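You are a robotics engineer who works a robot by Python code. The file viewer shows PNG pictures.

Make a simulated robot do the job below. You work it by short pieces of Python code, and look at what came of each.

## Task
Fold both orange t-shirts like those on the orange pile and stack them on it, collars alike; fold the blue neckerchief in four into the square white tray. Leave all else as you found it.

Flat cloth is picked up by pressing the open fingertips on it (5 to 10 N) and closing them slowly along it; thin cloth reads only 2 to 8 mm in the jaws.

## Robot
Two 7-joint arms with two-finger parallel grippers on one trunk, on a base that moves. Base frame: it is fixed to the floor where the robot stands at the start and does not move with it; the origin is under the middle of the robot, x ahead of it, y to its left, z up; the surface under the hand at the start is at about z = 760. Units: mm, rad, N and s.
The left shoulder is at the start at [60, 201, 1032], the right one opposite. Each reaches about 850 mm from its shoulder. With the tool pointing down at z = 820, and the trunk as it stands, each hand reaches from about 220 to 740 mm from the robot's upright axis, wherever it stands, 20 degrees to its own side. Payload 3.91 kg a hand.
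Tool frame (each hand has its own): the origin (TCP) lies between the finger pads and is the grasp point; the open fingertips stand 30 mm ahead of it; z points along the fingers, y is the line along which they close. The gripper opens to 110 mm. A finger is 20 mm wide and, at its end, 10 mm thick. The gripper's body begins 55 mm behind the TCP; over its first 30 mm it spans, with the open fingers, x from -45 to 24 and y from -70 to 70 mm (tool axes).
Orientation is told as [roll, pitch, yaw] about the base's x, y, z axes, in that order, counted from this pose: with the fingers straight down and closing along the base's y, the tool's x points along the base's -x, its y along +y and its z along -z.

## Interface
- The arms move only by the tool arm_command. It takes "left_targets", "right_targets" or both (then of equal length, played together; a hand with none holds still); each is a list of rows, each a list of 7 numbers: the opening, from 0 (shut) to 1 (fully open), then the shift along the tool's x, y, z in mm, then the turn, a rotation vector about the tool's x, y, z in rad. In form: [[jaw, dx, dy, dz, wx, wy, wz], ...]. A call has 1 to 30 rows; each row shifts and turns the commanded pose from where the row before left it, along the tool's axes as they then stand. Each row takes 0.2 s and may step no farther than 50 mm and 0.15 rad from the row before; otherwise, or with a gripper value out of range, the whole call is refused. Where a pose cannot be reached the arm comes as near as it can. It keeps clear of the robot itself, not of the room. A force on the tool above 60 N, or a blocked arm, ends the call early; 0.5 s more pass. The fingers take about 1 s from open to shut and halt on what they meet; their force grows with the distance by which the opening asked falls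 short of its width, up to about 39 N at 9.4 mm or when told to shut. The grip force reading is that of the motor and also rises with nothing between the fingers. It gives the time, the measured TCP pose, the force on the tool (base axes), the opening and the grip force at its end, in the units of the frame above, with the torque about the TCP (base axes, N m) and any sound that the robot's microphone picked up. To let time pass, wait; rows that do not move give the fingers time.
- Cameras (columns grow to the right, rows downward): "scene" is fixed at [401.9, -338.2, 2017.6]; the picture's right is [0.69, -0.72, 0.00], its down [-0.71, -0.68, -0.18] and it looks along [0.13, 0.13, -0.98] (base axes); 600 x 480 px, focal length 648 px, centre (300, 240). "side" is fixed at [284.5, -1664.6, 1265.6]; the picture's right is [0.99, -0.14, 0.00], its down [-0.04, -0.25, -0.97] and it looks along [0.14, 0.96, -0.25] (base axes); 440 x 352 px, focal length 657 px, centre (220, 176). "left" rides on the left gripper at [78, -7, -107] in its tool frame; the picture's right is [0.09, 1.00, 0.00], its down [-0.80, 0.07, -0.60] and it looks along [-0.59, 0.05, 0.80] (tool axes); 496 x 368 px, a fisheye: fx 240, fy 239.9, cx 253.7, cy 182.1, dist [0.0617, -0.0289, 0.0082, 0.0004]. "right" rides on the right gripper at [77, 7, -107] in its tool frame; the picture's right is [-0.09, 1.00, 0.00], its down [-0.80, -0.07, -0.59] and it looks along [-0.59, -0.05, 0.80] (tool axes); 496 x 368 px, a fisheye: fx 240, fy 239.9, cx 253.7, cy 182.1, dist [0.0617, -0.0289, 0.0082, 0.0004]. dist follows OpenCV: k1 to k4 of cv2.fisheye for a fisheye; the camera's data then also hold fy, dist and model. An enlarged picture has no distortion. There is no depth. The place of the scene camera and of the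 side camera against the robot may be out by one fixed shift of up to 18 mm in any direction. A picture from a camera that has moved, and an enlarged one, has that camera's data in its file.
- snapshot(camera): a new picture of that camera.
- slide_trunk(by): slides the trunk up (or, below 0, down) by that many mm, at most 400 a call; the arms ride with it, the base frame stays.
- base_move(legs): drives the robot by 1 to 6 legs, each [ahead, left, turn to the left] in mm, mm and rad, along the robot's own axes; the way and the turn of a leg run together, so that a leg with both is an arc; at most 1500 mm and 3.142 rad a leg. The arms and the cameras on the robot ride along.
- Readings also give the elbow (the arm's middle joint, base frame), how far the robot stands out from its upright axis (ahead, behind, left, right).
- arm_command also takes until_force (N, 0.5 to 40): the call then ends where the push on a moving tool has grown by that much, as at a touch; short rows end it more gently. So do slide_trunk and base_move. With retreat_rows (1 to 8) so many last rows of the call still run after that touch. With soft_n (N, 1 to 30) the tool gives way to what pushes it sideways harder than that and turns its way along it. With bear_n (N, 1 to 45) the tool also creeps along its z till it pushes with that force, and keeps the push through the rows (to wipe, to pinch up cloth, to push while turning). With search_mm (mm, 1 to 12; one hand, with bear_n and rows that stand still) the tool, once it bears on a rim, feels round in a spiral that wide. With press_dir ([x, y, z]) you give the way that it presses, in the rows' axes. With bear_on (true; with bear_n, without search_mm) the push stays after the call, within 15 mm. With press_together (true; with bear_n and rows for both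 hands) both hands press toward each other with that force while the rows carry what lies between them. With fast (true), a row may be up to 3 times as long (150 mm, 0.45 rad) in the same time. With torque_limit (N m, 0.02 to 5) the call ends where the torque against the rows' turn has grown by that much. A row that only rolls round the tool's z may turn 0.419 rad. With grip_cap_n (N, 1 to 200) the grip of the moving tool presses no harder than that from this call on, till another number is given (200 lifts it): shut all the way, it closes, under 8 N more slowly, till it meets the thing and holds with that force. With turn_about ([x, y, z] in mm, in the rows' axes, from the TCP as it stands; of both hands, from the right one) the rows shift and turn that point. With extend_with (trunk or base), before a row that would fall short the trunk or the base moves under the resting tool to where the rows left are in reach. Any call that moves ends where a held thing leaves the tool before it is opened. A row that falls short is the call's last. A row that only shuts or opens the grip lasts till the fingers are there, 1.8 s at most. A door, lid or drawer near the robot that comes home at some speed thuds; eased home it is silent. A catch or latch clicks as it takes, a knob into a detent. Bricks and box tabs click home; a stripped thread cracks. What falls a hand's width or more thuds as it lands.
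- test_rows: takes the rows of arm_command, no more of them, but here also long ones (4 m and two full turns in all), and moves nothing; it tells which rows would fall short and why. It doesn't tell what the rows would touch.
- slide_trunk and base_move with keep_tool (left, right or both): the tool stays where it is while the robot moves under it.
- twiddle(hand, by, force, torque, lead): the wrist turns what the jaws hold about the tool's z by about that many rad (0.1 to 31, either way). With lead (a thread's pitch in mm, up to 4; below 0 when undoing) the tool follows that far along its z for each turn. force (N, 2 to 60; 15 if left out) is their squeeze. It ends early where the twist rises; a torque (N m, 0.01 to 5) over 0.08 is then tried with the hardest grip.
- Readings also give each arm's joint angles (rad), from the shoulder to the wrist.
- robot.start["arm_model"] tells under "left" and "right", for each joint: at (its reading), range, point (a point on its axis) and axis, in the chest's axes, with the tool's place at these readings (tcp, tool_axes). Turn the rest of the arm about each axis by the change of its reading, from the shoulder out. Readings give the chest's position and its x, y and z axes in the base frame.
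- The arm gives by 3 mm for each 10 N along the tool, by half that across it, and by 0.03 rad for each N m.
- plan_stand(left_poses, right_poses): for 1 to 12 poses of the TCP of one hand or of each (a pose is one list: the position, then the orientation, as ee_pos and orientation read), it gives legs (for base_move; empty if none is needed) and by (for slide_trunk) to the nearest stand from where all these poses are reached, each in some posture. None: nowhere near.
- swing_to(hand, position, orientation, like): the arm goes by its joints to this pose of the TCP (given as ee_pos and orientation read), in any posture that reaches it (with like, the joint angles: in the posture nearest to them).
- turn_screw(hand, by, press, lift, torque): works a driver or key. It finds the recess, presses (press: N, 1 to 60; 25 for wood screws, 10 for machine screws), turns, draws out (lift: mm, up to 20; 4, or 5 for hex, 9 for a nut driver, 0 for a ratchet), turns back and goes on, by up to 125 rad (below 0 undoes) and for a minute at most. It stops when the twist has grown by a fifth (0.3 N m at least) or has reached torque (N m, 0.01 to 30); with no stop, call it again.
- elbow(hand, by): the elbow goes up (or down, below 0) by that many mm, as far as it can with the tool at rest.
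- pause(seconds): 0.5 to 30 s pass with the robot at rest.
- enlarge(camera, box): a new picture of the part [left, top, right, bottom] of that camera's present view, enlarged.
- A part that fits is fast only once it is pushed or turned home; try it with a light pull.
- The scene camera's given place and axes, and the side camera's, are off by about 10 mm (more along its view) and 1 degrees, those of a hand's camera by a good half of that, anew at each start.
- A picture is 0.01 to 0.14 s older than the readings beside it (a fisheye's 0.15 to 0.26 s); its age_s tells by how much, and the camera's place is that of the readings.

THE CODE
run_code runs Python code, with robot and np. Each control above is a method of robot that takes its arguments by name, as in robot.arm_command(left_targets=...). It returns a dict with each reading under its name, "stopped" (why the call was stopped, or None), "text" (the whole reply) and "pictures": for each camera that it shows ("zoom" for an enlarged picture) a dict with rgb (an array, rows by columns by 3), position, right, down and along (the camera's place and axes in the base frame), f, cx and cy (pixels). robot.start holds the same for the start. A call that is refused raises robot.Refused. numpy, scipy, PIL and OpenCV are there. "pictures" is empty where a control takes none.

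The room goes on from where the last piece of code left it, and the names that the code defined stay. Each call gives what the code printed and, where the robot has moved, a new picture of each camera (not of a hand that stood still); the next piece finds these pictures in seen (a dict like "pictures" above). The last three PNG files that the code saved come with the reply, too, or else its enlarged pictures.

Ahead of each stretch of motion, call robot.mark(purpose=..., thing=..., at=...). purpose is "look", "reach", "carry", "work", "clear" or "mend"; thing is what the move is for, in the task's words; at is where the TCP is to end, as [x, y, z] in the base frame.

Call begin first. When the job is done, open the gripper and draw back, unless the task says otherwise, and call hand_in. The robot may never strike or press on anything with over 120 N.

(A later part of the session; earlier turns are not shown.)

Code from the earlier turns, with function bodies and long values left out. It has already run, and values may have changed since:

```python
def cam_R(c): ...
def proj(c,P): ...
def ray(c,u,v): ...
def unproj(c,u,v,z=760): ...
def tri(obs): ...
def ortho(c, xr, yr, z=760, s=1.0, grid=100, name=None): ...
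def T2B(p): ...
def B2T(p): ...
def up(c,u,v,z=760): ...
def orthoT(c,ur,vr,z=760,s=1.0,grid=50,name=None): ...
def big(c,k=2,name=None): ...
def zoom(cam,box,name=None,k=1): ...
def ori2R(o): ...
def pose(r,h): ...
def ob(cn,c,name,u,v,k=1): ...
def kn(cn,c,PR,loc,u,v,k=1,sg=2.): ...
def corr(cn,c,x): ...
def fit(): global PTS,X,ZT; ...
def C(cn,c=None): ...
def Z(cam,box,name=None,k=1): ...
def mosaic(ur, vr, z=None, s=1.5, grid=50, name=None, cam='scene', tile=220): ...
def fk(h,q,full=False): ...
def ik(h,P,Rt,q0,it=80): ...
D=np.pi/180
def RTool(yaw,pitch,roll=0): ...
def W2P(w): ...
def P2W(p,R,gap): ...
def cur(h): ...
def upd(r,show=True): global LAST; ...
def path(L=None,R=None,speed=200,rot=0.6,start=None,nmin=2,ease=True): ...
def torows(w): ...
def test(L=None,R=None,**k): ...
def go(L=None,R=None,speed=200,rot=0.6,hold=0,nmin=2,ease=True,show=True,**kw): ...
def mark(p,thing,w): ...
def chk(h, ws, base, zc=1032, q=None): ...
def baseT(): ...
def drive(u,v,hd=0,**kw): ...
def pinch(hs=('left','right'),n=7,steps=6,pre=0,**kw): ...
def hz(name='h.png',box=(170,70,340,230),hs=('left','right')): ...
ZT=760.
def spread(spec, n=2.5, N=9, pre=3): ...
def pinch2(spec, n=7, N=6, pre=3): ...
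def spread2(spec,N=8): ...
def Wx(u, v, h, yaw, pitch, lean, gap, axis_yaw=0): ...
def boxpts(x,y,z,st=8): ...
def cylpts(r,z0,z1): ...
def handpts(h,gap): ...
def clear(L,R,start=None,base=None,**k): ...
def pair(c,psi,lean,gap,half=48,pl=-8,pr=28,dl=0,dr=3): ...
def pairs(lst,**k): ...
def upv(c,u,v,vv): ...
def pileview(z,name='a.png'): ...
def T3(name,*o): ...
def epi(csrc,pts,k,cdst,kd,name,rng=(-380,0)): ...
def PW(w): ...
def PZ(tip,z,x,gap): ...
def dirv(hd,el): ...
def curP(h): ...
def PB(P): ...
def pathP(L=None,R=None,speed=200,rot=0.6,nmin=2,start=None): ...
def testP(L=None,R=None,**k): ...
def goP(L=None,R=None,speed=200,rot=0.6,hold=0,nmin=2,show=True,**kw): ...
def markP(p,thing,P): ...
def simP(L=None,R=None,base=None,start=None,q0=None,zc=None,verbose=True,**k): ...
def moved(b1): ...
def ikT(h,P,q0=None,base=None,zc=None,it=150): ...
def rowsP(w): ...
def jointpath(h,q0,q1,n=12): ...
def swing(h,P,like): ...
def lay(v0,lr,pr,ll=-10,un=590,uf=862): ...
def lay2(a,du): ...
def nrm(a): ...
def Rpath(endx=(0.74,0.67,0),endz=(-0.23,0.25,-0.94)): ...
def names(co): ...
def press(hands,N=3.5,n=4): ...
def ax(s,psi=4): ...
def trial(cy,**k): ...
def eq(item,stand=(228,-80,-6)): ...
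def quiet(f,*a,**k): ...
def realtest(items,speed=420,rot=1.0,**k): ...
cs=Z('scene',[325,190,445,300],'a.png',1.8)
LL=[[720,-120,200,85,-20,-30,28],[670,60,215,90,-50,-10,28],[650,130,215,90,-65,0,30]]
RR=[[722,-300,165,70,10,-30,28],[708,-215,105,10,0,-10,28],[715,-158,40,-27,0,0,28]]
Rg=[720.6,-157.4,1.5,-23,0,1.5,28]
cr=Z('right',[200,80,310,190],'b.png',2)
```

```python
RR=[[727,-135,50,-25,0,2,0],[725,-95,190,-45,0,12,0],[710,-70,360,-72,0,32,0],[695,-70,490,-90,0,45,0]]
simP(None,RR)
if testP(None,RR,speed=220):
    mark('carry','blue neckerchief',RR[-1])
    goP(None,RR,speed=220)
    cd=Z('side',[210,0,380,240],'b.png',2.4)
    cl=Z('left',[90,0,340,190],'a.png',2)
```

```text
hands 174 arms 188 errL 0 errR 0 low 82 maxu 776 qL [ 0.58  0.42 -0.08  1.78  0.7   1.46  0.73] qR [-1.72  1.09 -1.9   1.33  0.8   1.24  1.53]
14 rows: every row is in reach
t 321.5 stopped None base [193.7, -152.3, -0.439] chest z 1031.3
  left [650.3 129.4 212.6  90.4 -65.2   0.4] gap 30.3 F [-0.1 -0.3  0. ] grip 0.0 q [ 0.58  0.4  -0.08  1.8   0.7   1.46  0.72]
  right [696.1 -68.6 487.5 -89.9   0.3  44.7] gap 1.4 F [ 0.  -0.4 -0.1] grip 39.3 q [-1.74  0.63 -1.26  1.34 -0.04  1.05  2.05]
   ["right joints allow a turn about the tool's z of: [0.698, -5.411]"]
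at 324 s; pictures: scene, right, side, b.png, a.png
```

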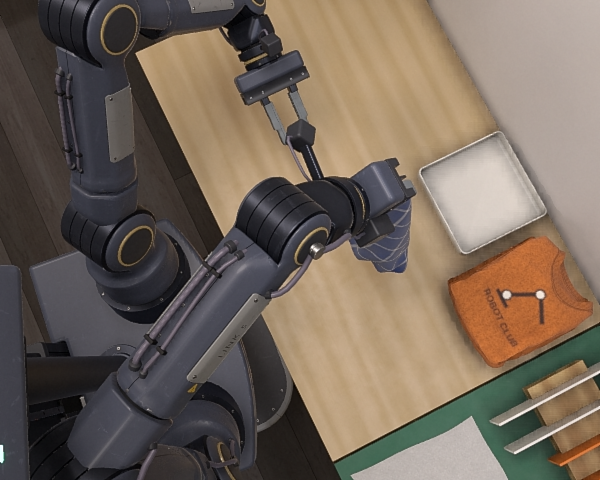

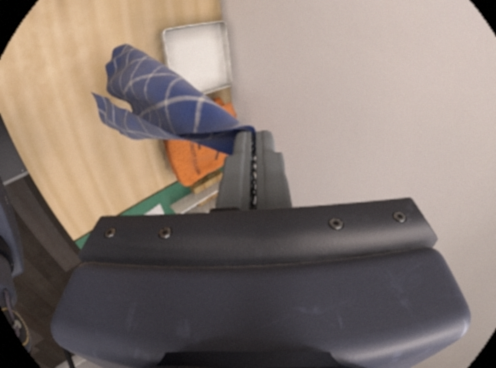

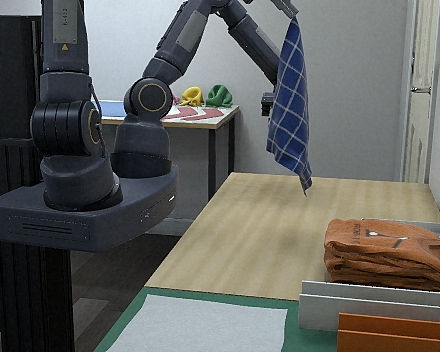

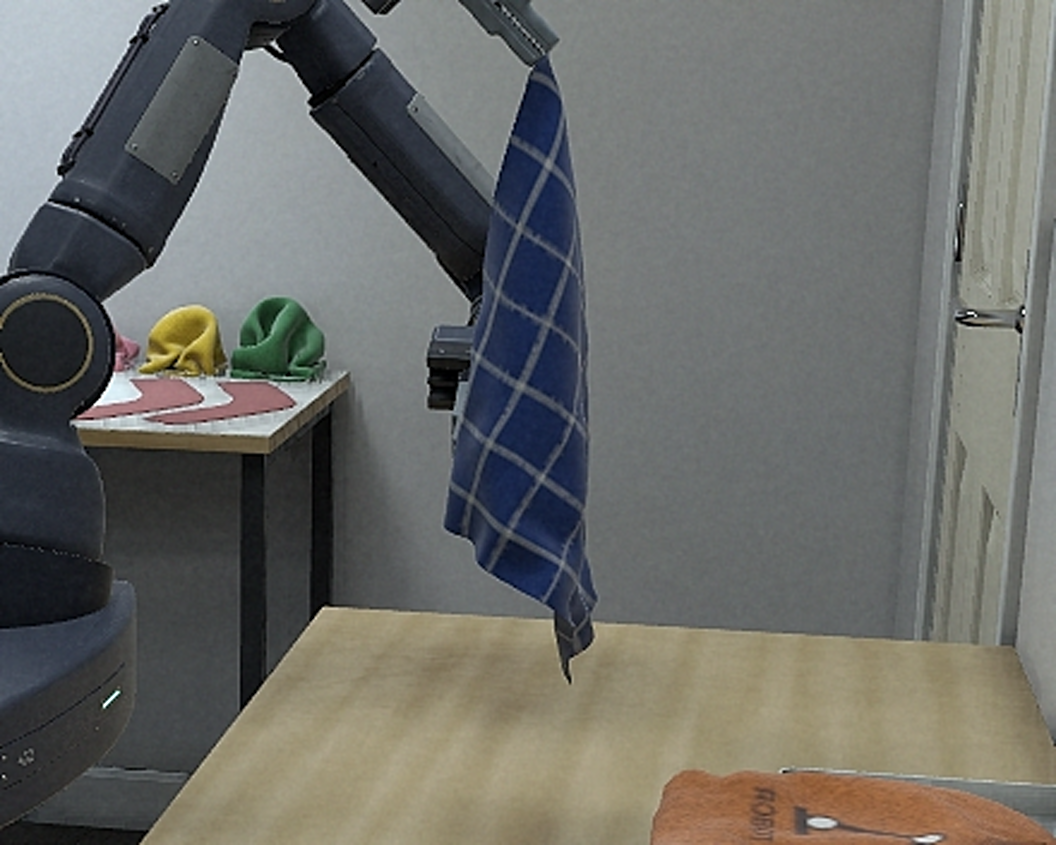

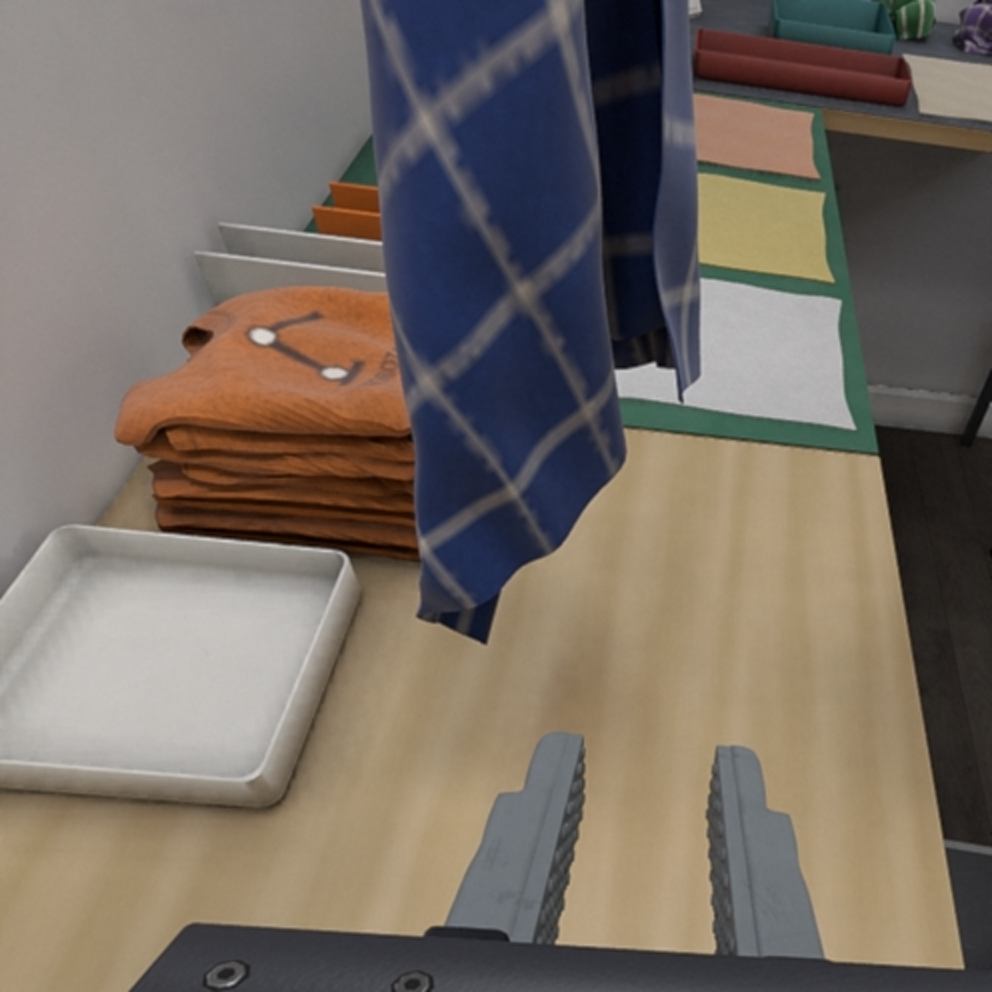

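```python
cr=Z('right',[75,30,205,160],'a.png',2)
cl=Z('left',[195,0,285,100],'b.png',2)
cd=Z('side',[255,105,325,200],'c.png',2.4)
```

```text
at 327 s; pictures: a.png, b.png, c.png
```

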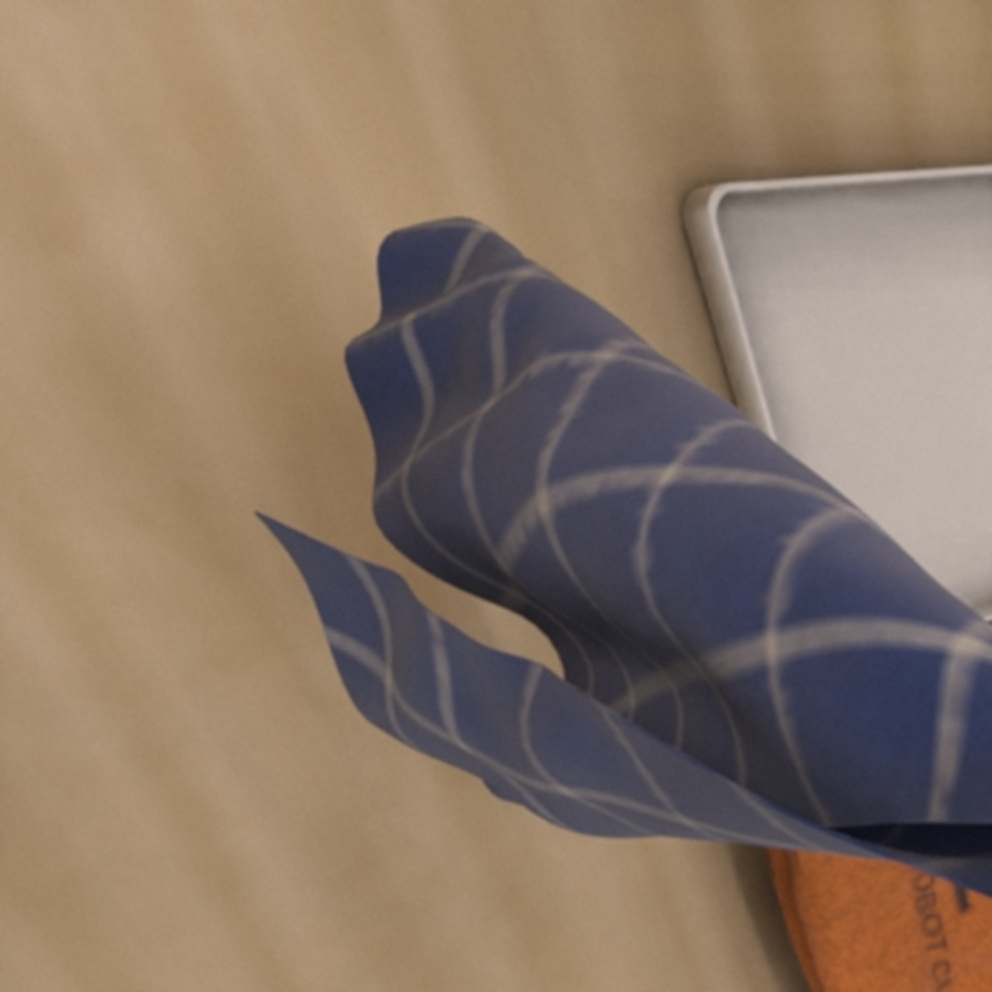

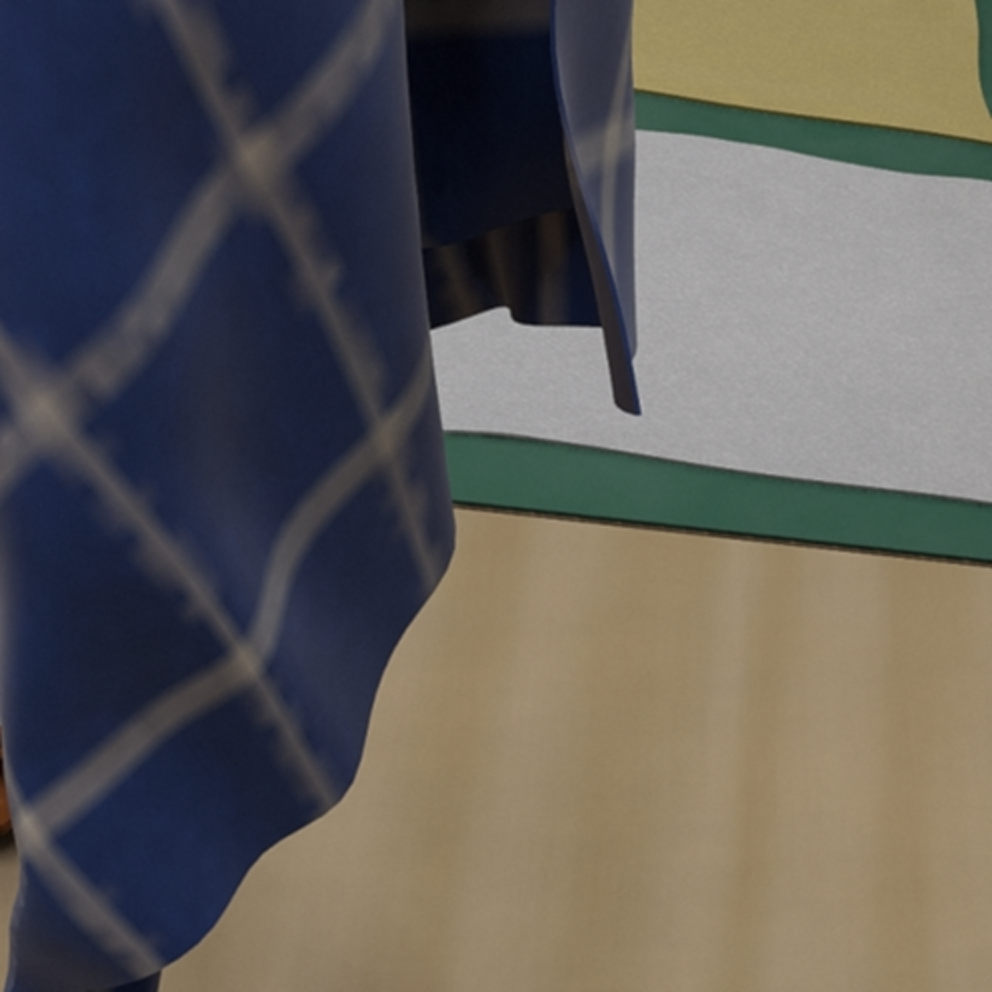

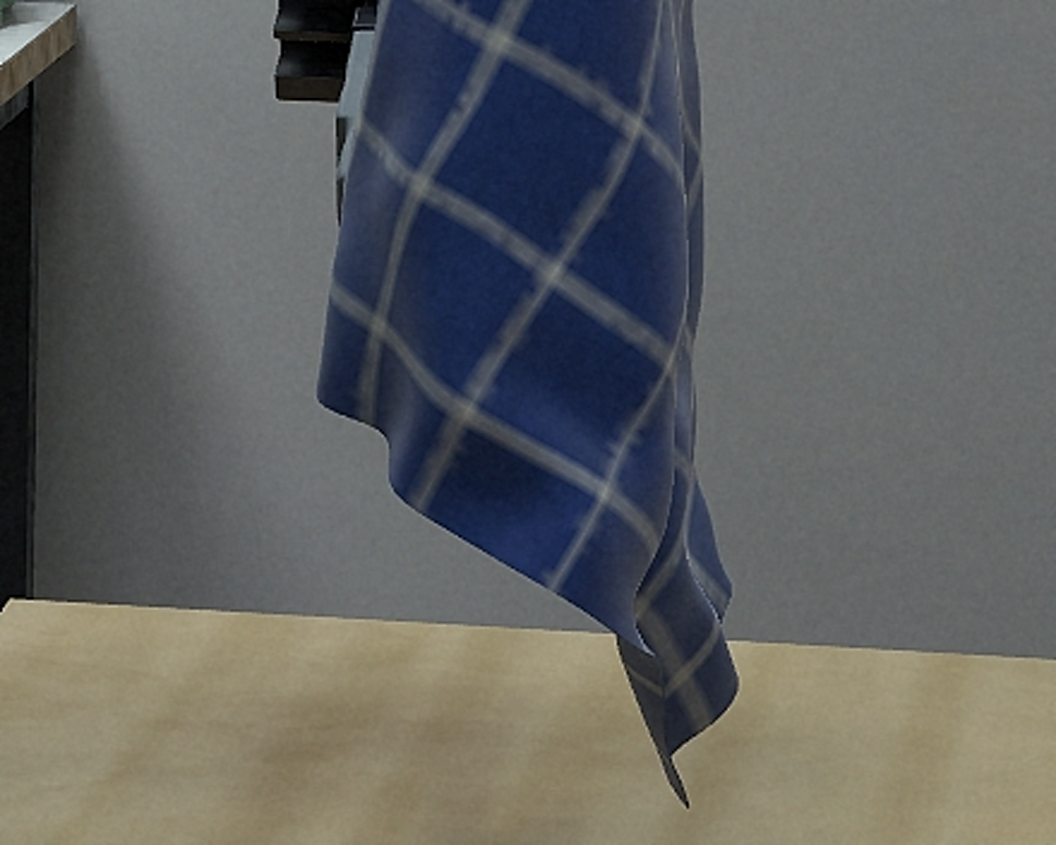

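```python
T3('B',(cr,256,512,2),(cl,640,414,2))
T3('B+30 up',(cr,357,558,2),(cl,578,178,2))
T3('B+30 in',(cr,328,632,2),(cl,634,358,2))
T3('x',(cr,388,672,2),(cl,612,150,2))
cl2=Z('left',[90,0,340,190],None)
T3('low',(cd,688,808,2.4),(cl2,486,644,2))
T3('silh',(cd,318,400,2.4),(cr,365,720,2))
cs=Z('scene',[335,180,435,280],'a.png',1.6)
```

```text
B [646.1 -34.2 215.9] [1. 1.]
B+30 up [657.1 -44.3 238.6] [1.2 1.2]
B+30 in [647.9 -62.8 209.3] [1.7 1.7]
x [653.  -70.3 231.9] [1.3 1.3]
low [736.6 -29.7  89.7] [0.2 0.2]
silh [647.2 -86.5 203. ] [1.2 1.2]
at 327 s; pictures: a.png
```

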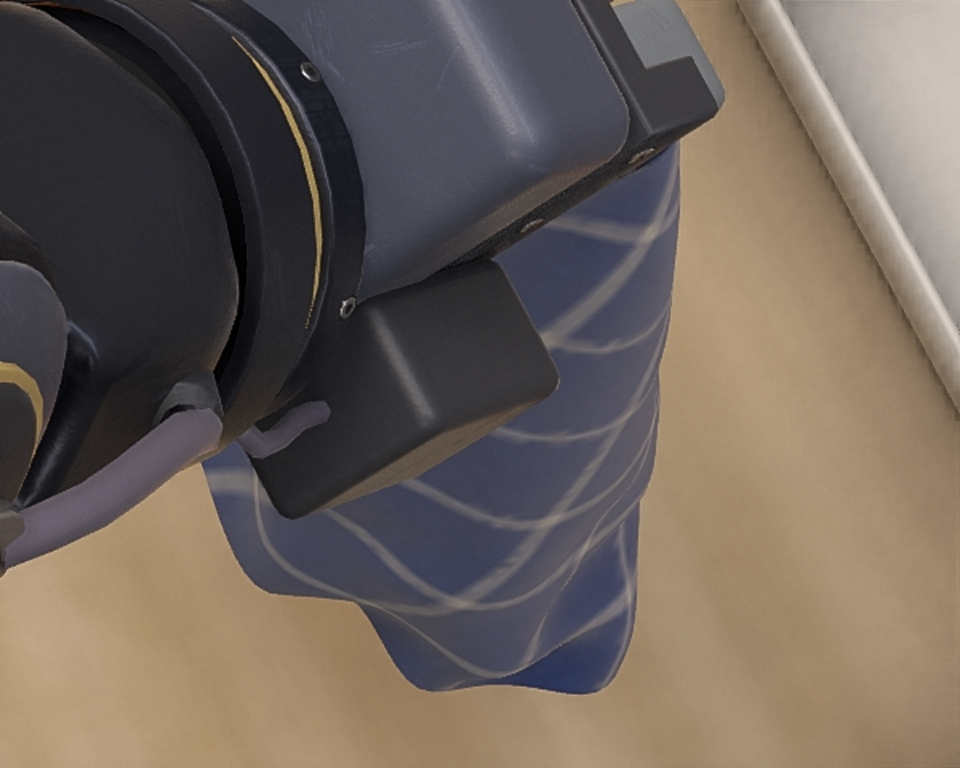

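```python
Bp=np.array([646.1,-34.2,215.9]); zg=nrm([0.14,-0.985,-0.10]); xg=nrm([0.34,-0.04,0.94])
tipg=np.array([651,-57,223.5])
LL=[PZ(tipg-zg*110+np.array([0,0,3]),nrm([0.1,-0.97,-0.2]),nrm([0.2,-0.1,0.95]),24),PZ(tipg-zg*48,zg,xg,22)]
if testP(LL+[PZ(tipg,zg,xg,22)],None):
    mark('reach','second corner of the blue neckerchief',list(tipg)+[0,0,0,0])
    goP(LL,None,speed=130)
    cl=Z('left',[185,50,305,170],'b.png',2)
    cr=Z('right',[55,40,175,160],'a.png',2)
```

```text
7 rows: every row is in reach
t 329.3 stopped None base [193.7, -152.3, -0.439] chest z 1031.3
  left [644.4  -9.5 227.9 172.5 -69.7  73.5] gap 21.4 F [-0.3 -0.2  0.2] grip 0.0 q [0.48 0.48 0.04 2.14 1.19 1.26 0.79]
  right [696.1 -68.5 487.4 -89.9   0.3  44.8] gap 1.4 F [ 0.4 -0.4  0.4] grip 39.3 q [-1.75  0.63 -1.26  1.34 -0.04  1.05  2.05]
   ["left joints allow a turn about the tool's z of: [3.84, -2.269]"]
at 329 s; pictures: scene, left, side, b.png, a.png
```

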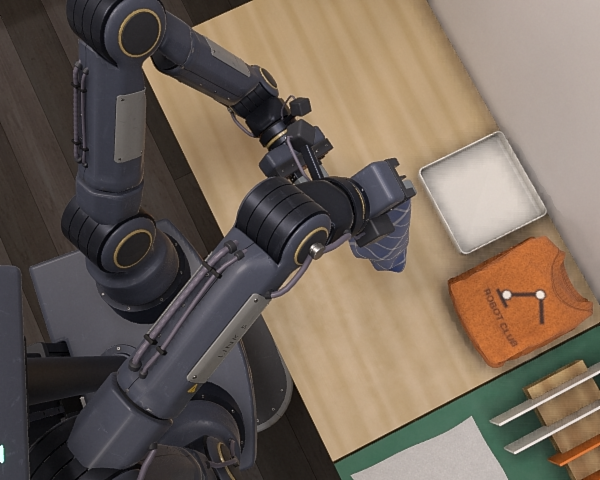

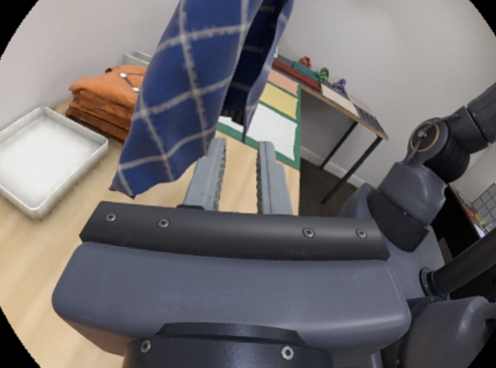

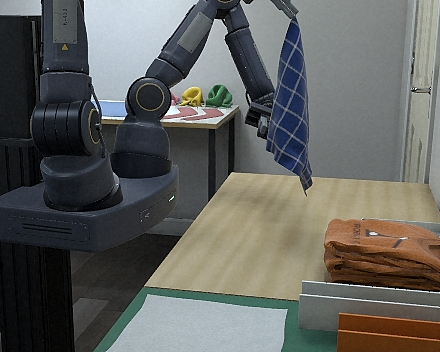

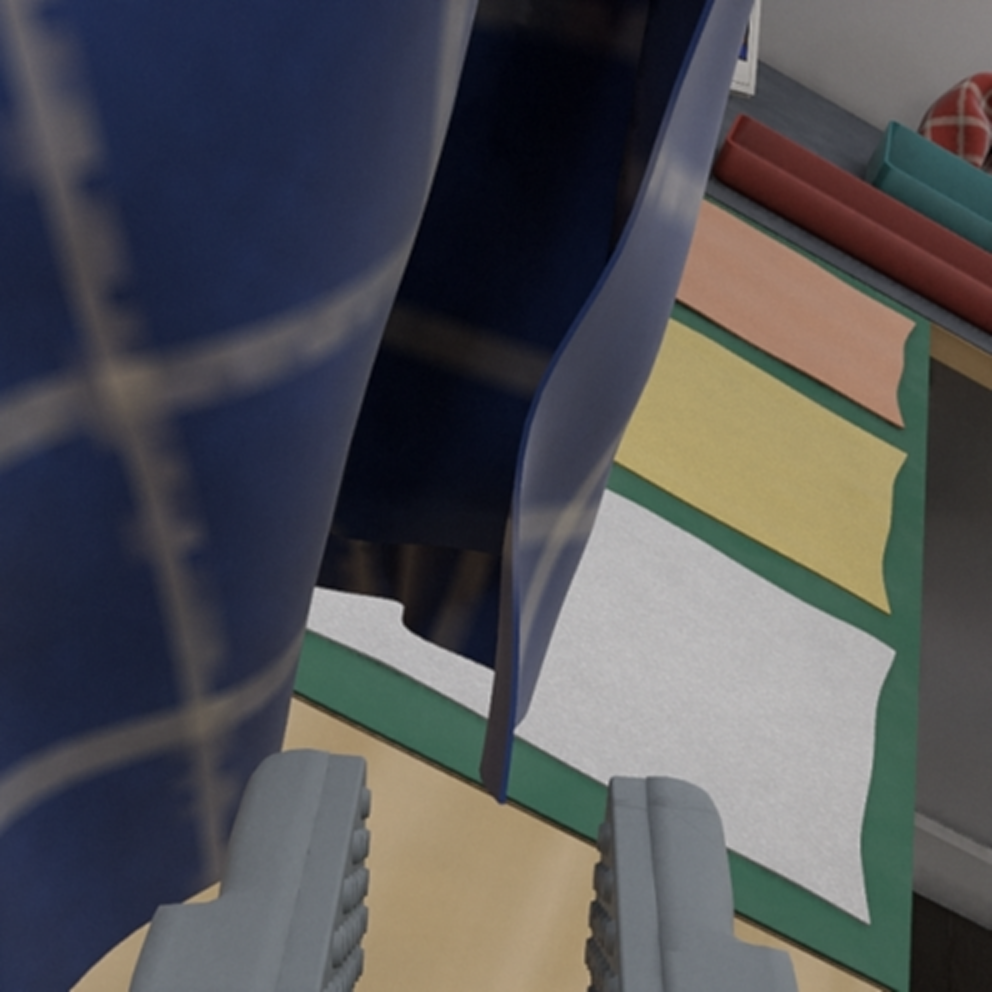

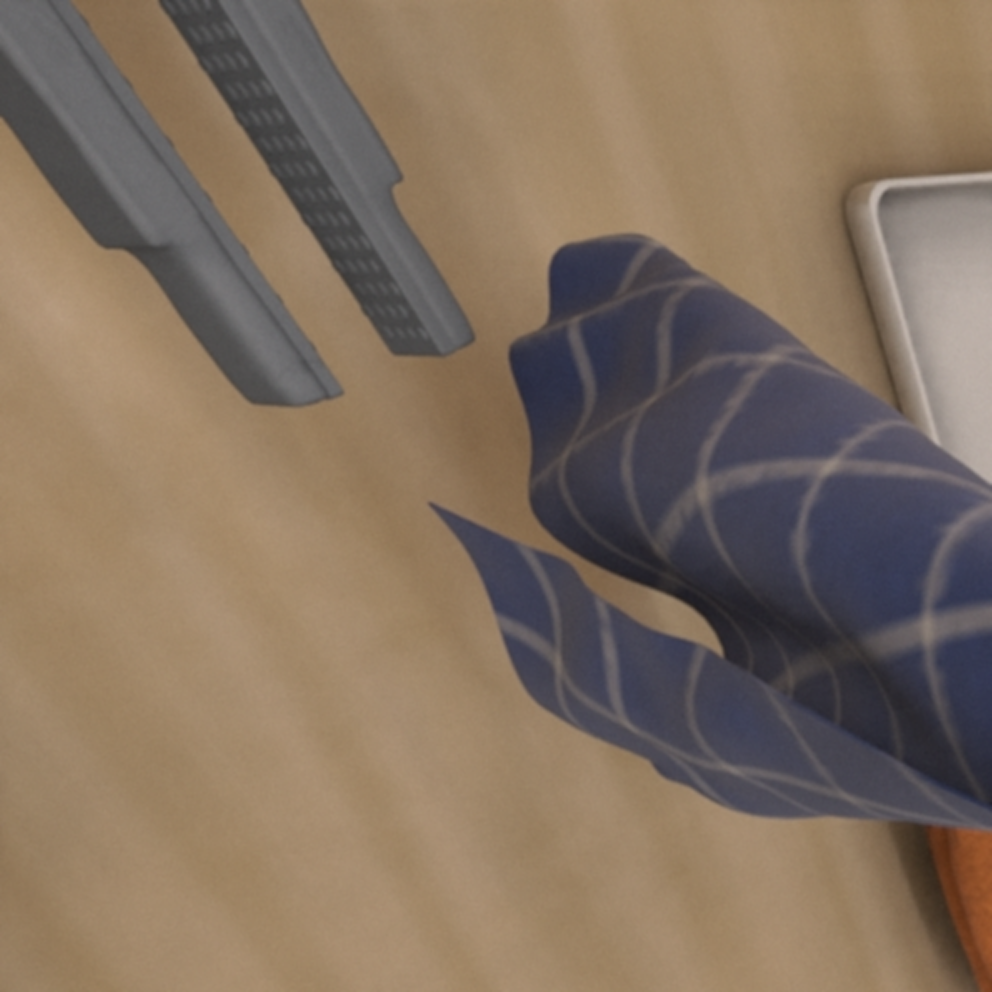

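```python
T3('B',(cr,428,502,2),(cl,503,802,2))
mark('reach','second corner of the blue neckerchief',list(tipg)+[0,0,0,0])
goP([PZ(tipg,zg,xg,22)],None,speed=80,show=False)
goP([PZ(tipg,zg,xg,0)],None,nmin=3,hold=2)
cl=Z('left',[185,70,305,190],'b.png',2)
cr=Z('right',[55,40,175,160],'a.png',2)
```

```text
B [644.6 -34.8 217.3] [1.1 1.1]
t 332.2 stopped None base [193.8, -152.3, -0.439] chest z 1031.3
  left [650.7 -56.2 223.5 171.6 -69.8  72.5] gap 1.7 F [-0.1 -0.1  0. ] grip 38.8 q [0.39 0.53 0.1  2.16 1.31 1.15 0.74]
  right [696.3 -68.6 487.3 -89.9   0.3  44.8] gap 1.4 F [ 0.4 -0.4  0.2] grip 39.4 q [-1.75  0.63 -1.26  1.34 -0.04  1.05  2.05]
   ["left joints allow a turn about the tool's z of: [3.84, -2.269]"]
at 332 s; pictures: scene, left, side, b.png, a.png
```

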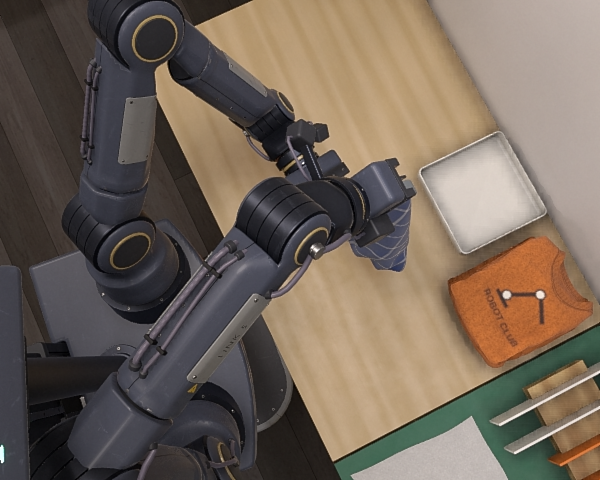

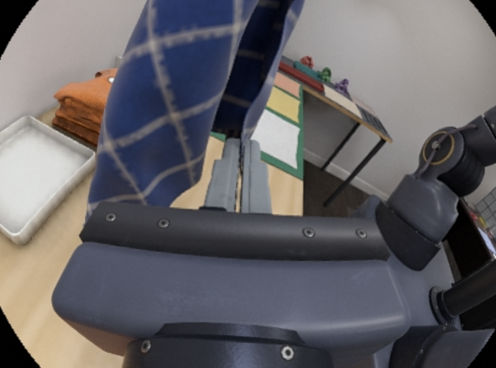

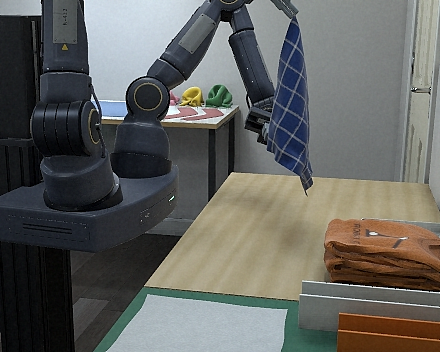

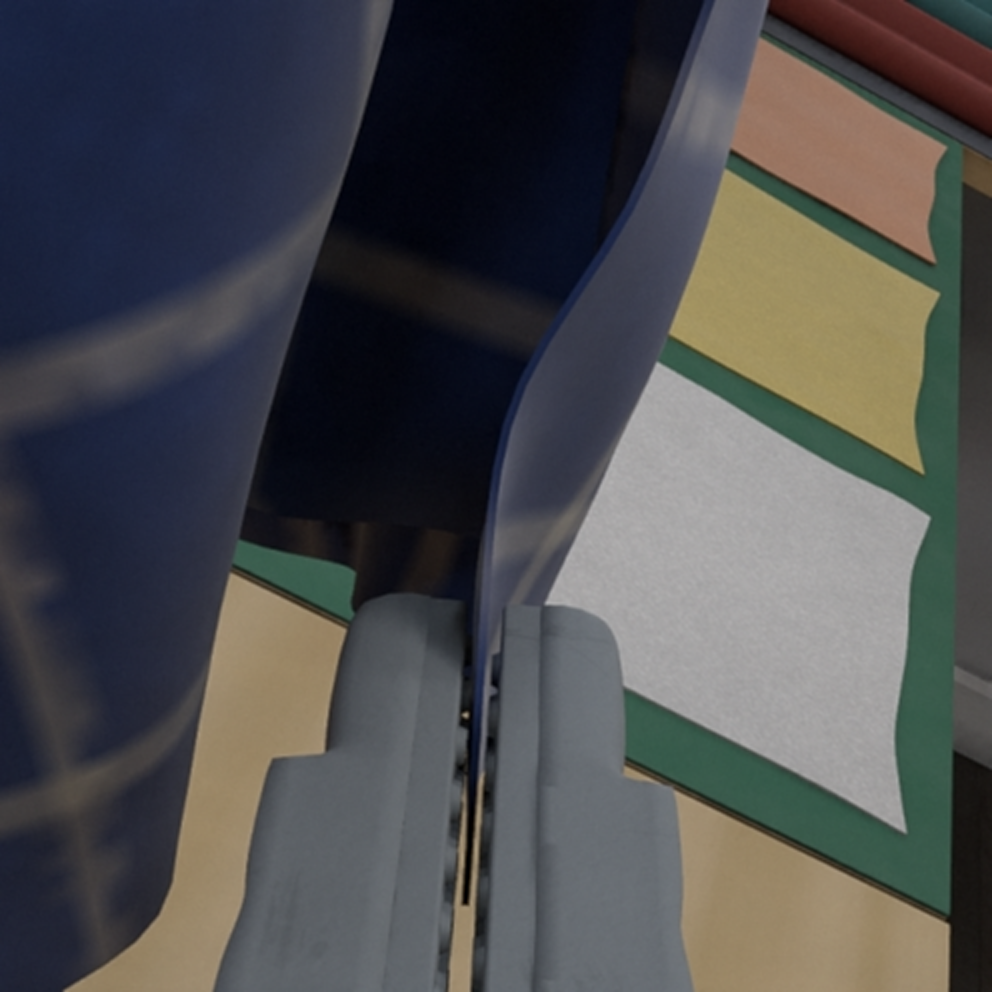

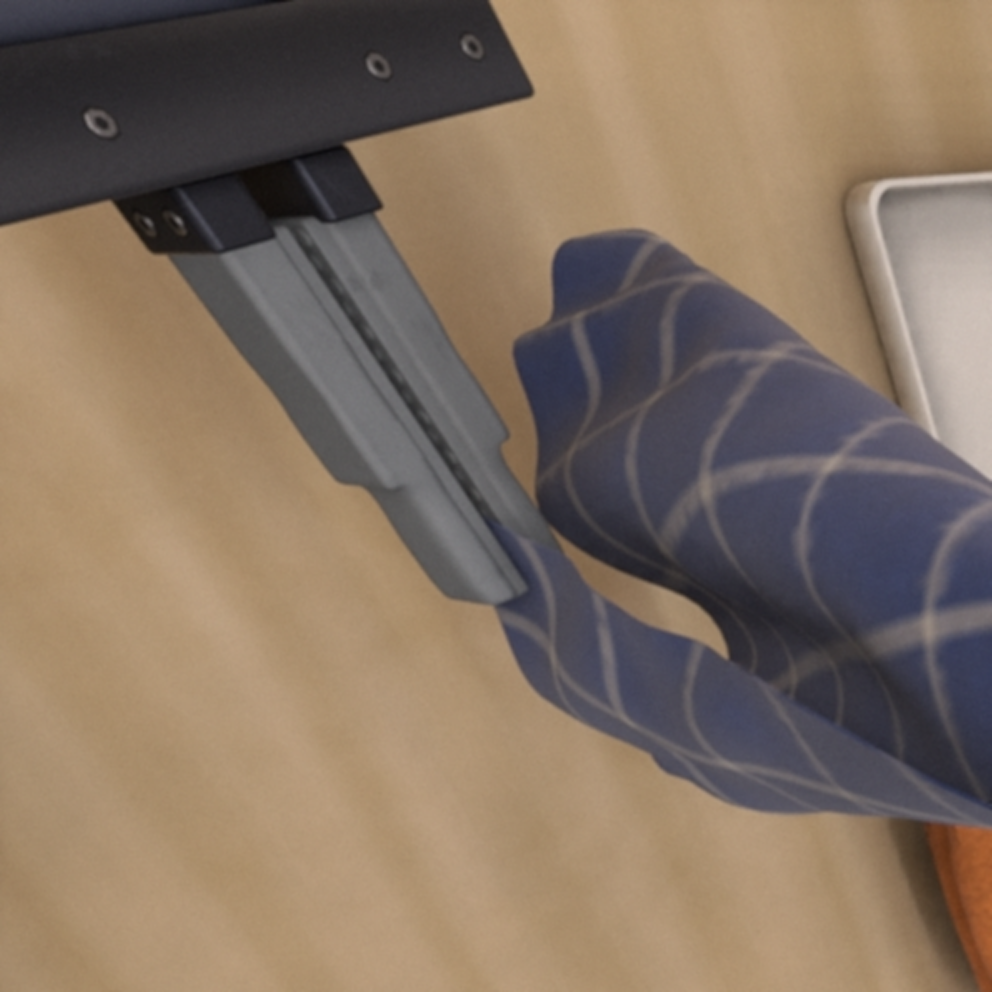

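```python
def corner(h,tip,lean,gap=0,alpha=None):
    # sheet leaves the tips along d = (sin lean,0,-cos lean); alpha: angle of the fingers inward from the side edge
    s=1 if h=='right' else -1           # inward = s*v
    a=(alpha if alpha is not None else (42 if h=='right' else 12))*D
    d=np.array([np.sin(lean*D),0,-np.cos(lean*D)]); n=np.array([0,s,0.])
    return PZ(list(tip),np.cos(a)*d+np.sin(a)*n,-np.sin(a)*d+np.cos(a)*n,gap)
VC=30; HW=133
def sheet(lst,hw=HW,vc=VC,gap=0):
    return [corner('left',(u,vc+hw,h),l,gap) for u,h,l in lst],[corner('right',(u,vc-hw,h),l,gap) for u,h,l in lst]
U0=655
l1,r1=sheet([(U0-15,335,22)])
Lm=PZ([648,55,265],nrm([0.25,-0.72,-0.64]),nrm([0.2,-0.62,0.76]),0)
Rm=corner('right',(672,-92,430),34,alpha=18)
l2,r2=sheet([(U0+5,275,25),(U0+55,215,28),(U0+125,165,28),(U0+90,120,34),(U0+35,70,40),(U0+20,16,42)])
simP([Lm]+l1+l2,[Rm]+r1+r2)
print(testP([Lm]+l1+l2,[Rm]+r1+r2,speed=250,rot=0.8))
```

```text
hands 164 arms 202 errL 0 errR 0 low 29 maxu 801 qL [ 1.01  0.7   0.44  2.37 -0.21 -0.54  0.91] qR [-0.44  1.11 -0.44  2.13  2.29  1.01 -0.87]
19 rows: every row is in reach
True
at 332 s; pictures: scene, side
```

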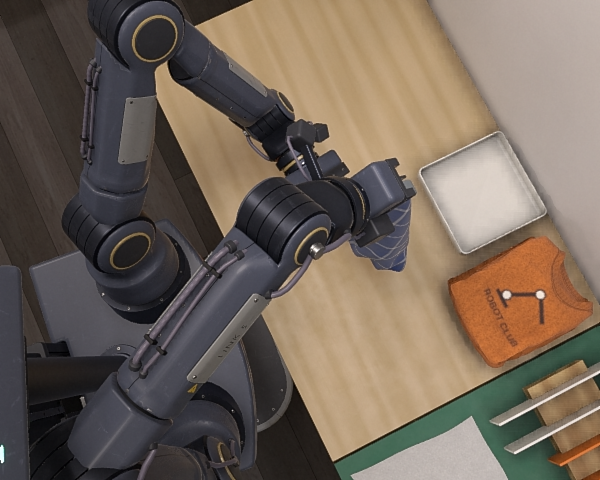

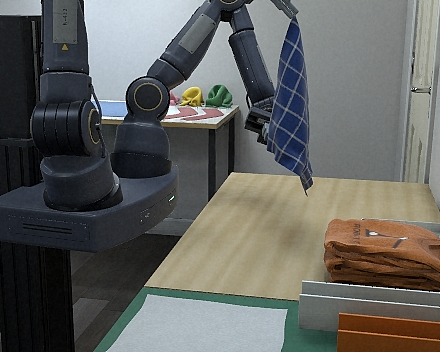

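```python
l1,r1=sheet([(U0-15,325,22)],hw=131)
if testP([Lm]+l1,[Rm]+r1,speed=160):
    markP('work','blue neckerchief',l1[-1])
    goP([Lm]+l1,[Rm]+r1,speed=160)
    cd=Z('side',[210,40,380,240],'b.png',2.4)
    cl=Z('left',[130,0,420,220],'a.png',2)
    cr=Z('right',[90,0,380,220],'c.png',2)
```

```text
14 rows: every row is in reach
t 335.6 stopped None base [193.7, -152.3, -0.439] chest z 1031.3
  left [640.  160.4 324.5  85.5 -11.3 -22.5] gap 1.7 F [ 0.1 -0.4  0. ] grip 38.8 q [ 0.29 -0.26  0.15  1.94 -0.07  1.04  1.45]
  right [ 639.4 -101.3  325.1  -71.7  -38.8   28.5] gap 1.4 F [ 1.1 -0.1  0.2] grip 39.0 q [-1.21  0.22 -0.91  1.94  0.72  0.82  1.19]
   ["left joints allow a turn about the tool's z of: [5.411, -2.618]", "right joints allow a turn about the tool's z of: [2.094, -4.363]"]
at 337 s; pictures: scene, right, left, side, b.png, a.png, c.png
```

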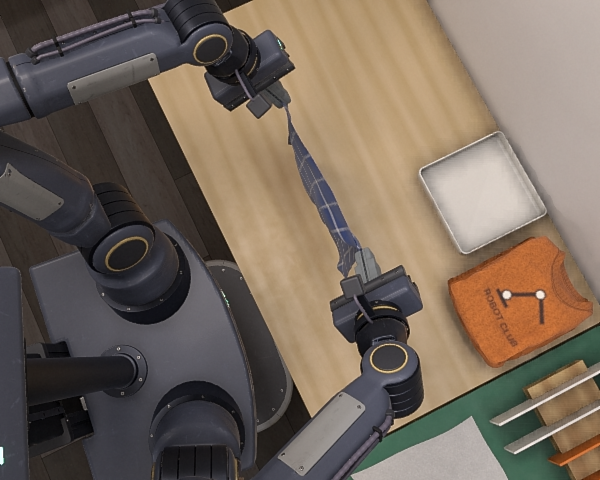

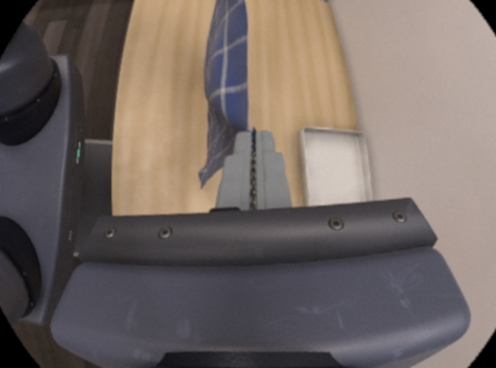

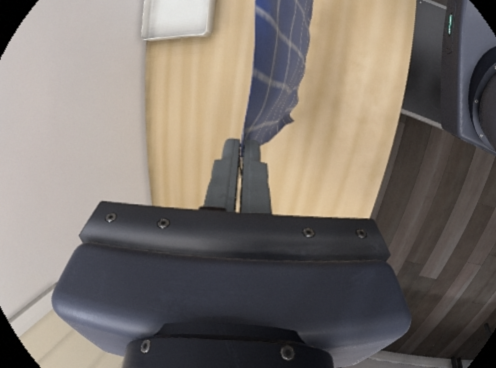

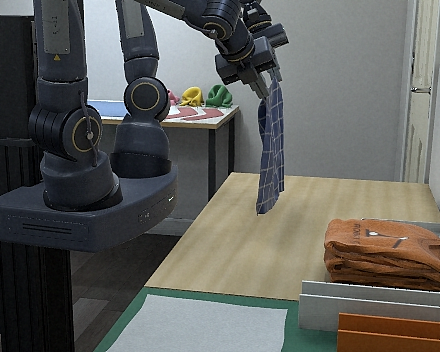

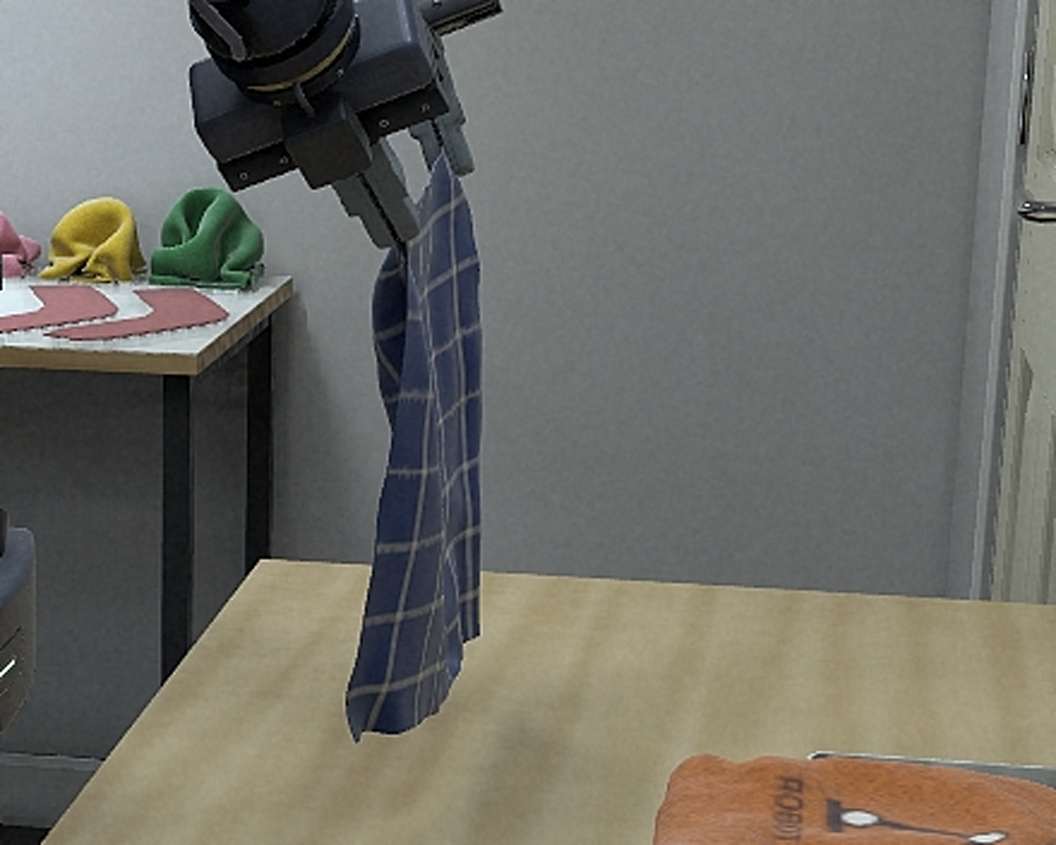

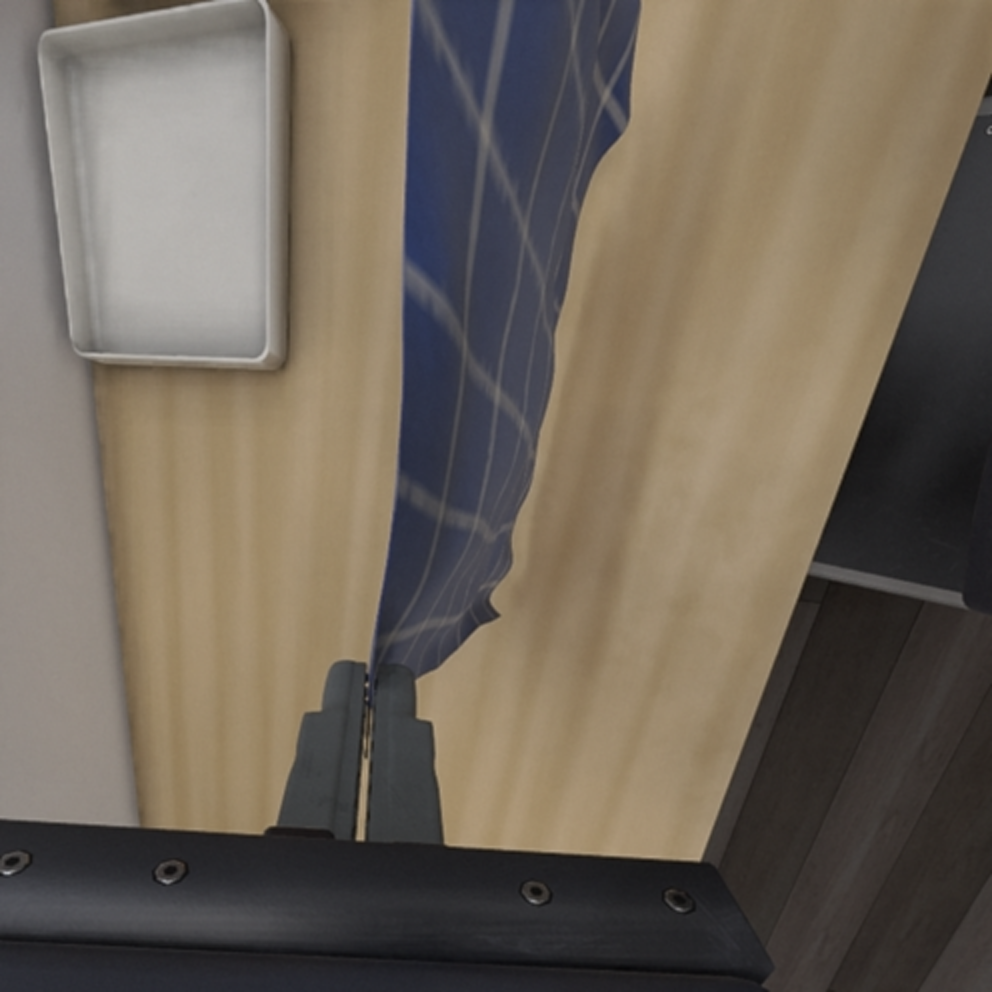

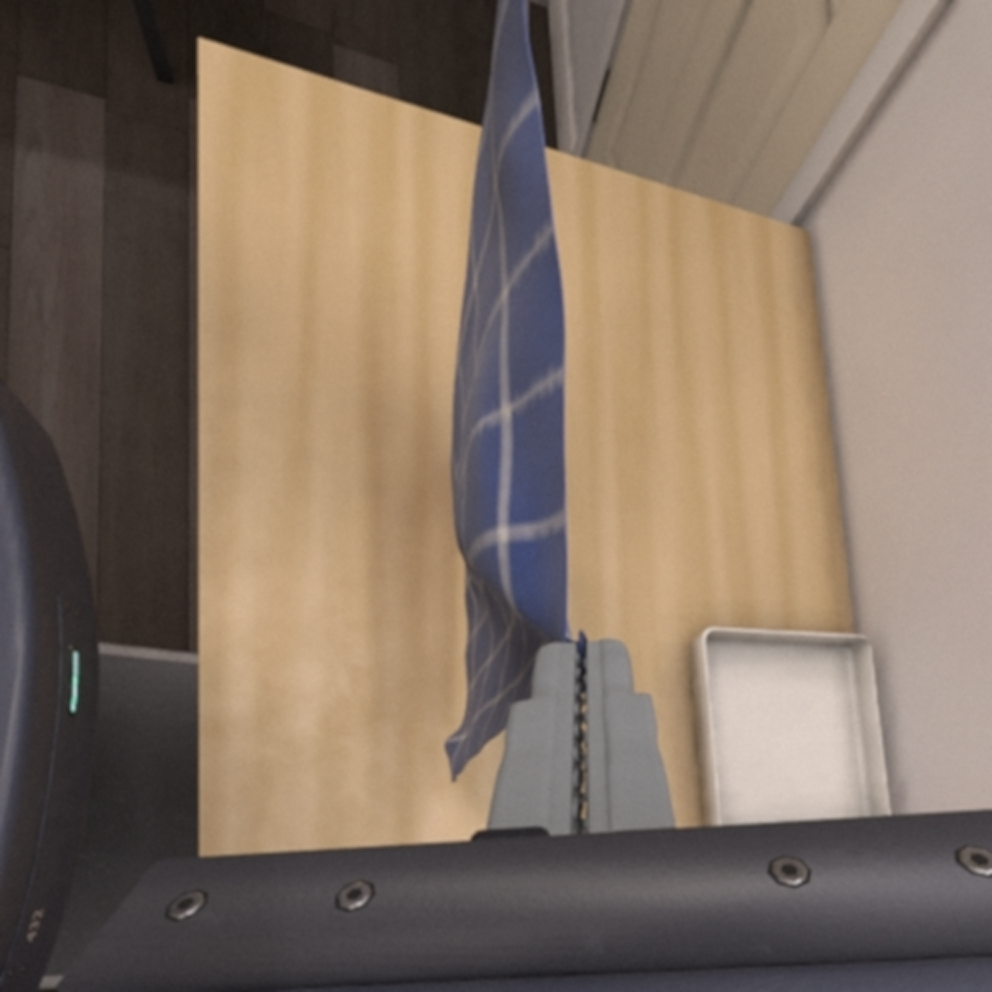

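```python
T3('low R',(cd,357,742,2.4),(cr,454,780,2))
T3('low L',(cd,470,640,2.4),(cl,500,616,2))
l2,r2=sheet([(U0+5,287,22),(U0+50,225,24),(U0+105,185,24),(U0+140,165,24)],hw=133)
if testP(l2,r2,speed=130):
    markP('work','blue neckerchief',l2[-1])
    goP(l2,r2,speed=130)
    mosaic((600,860),(-170,230),z=762,s=2.2,name='m.png')
    cd=Z('side',[250,100,380,240],'b.png',2.4)
```

```text
low R [ 630.3 -104.    58.9] [4.4 4.4]
low L [657.2 180.5  37.7] [1.4 1.4]
10 rows: every row is in reach
t 339.7 stopped None base [193.7, -152.3, -0.439] chest z 1031.4
  left [794.4 163.1 163.8  85.2 -11.  -24.2] gap 1.7 F [ 0.1 -0.2 -0.2] grip 39.2 q [ 0.31  0.37  0.08  1.78 -0.15  0.54  1.42]
  right [ 795.4 -103.   165.5  -69.7  -37.4   30.9] gap 1.4 F [ 0.5 -0.2  0.8] grip 38.9 q [-0.62  0.86 -0.64  1.6   1.27  0.87  0.58]
   ["left joints allow a turn about the tool's z of: [5.236, -2.618]", "right joints allow a turn about the tool's z of: [2.443, -5.236]"]
at 340 s; pictures: scene, right, left, side, m.png, b.png
```

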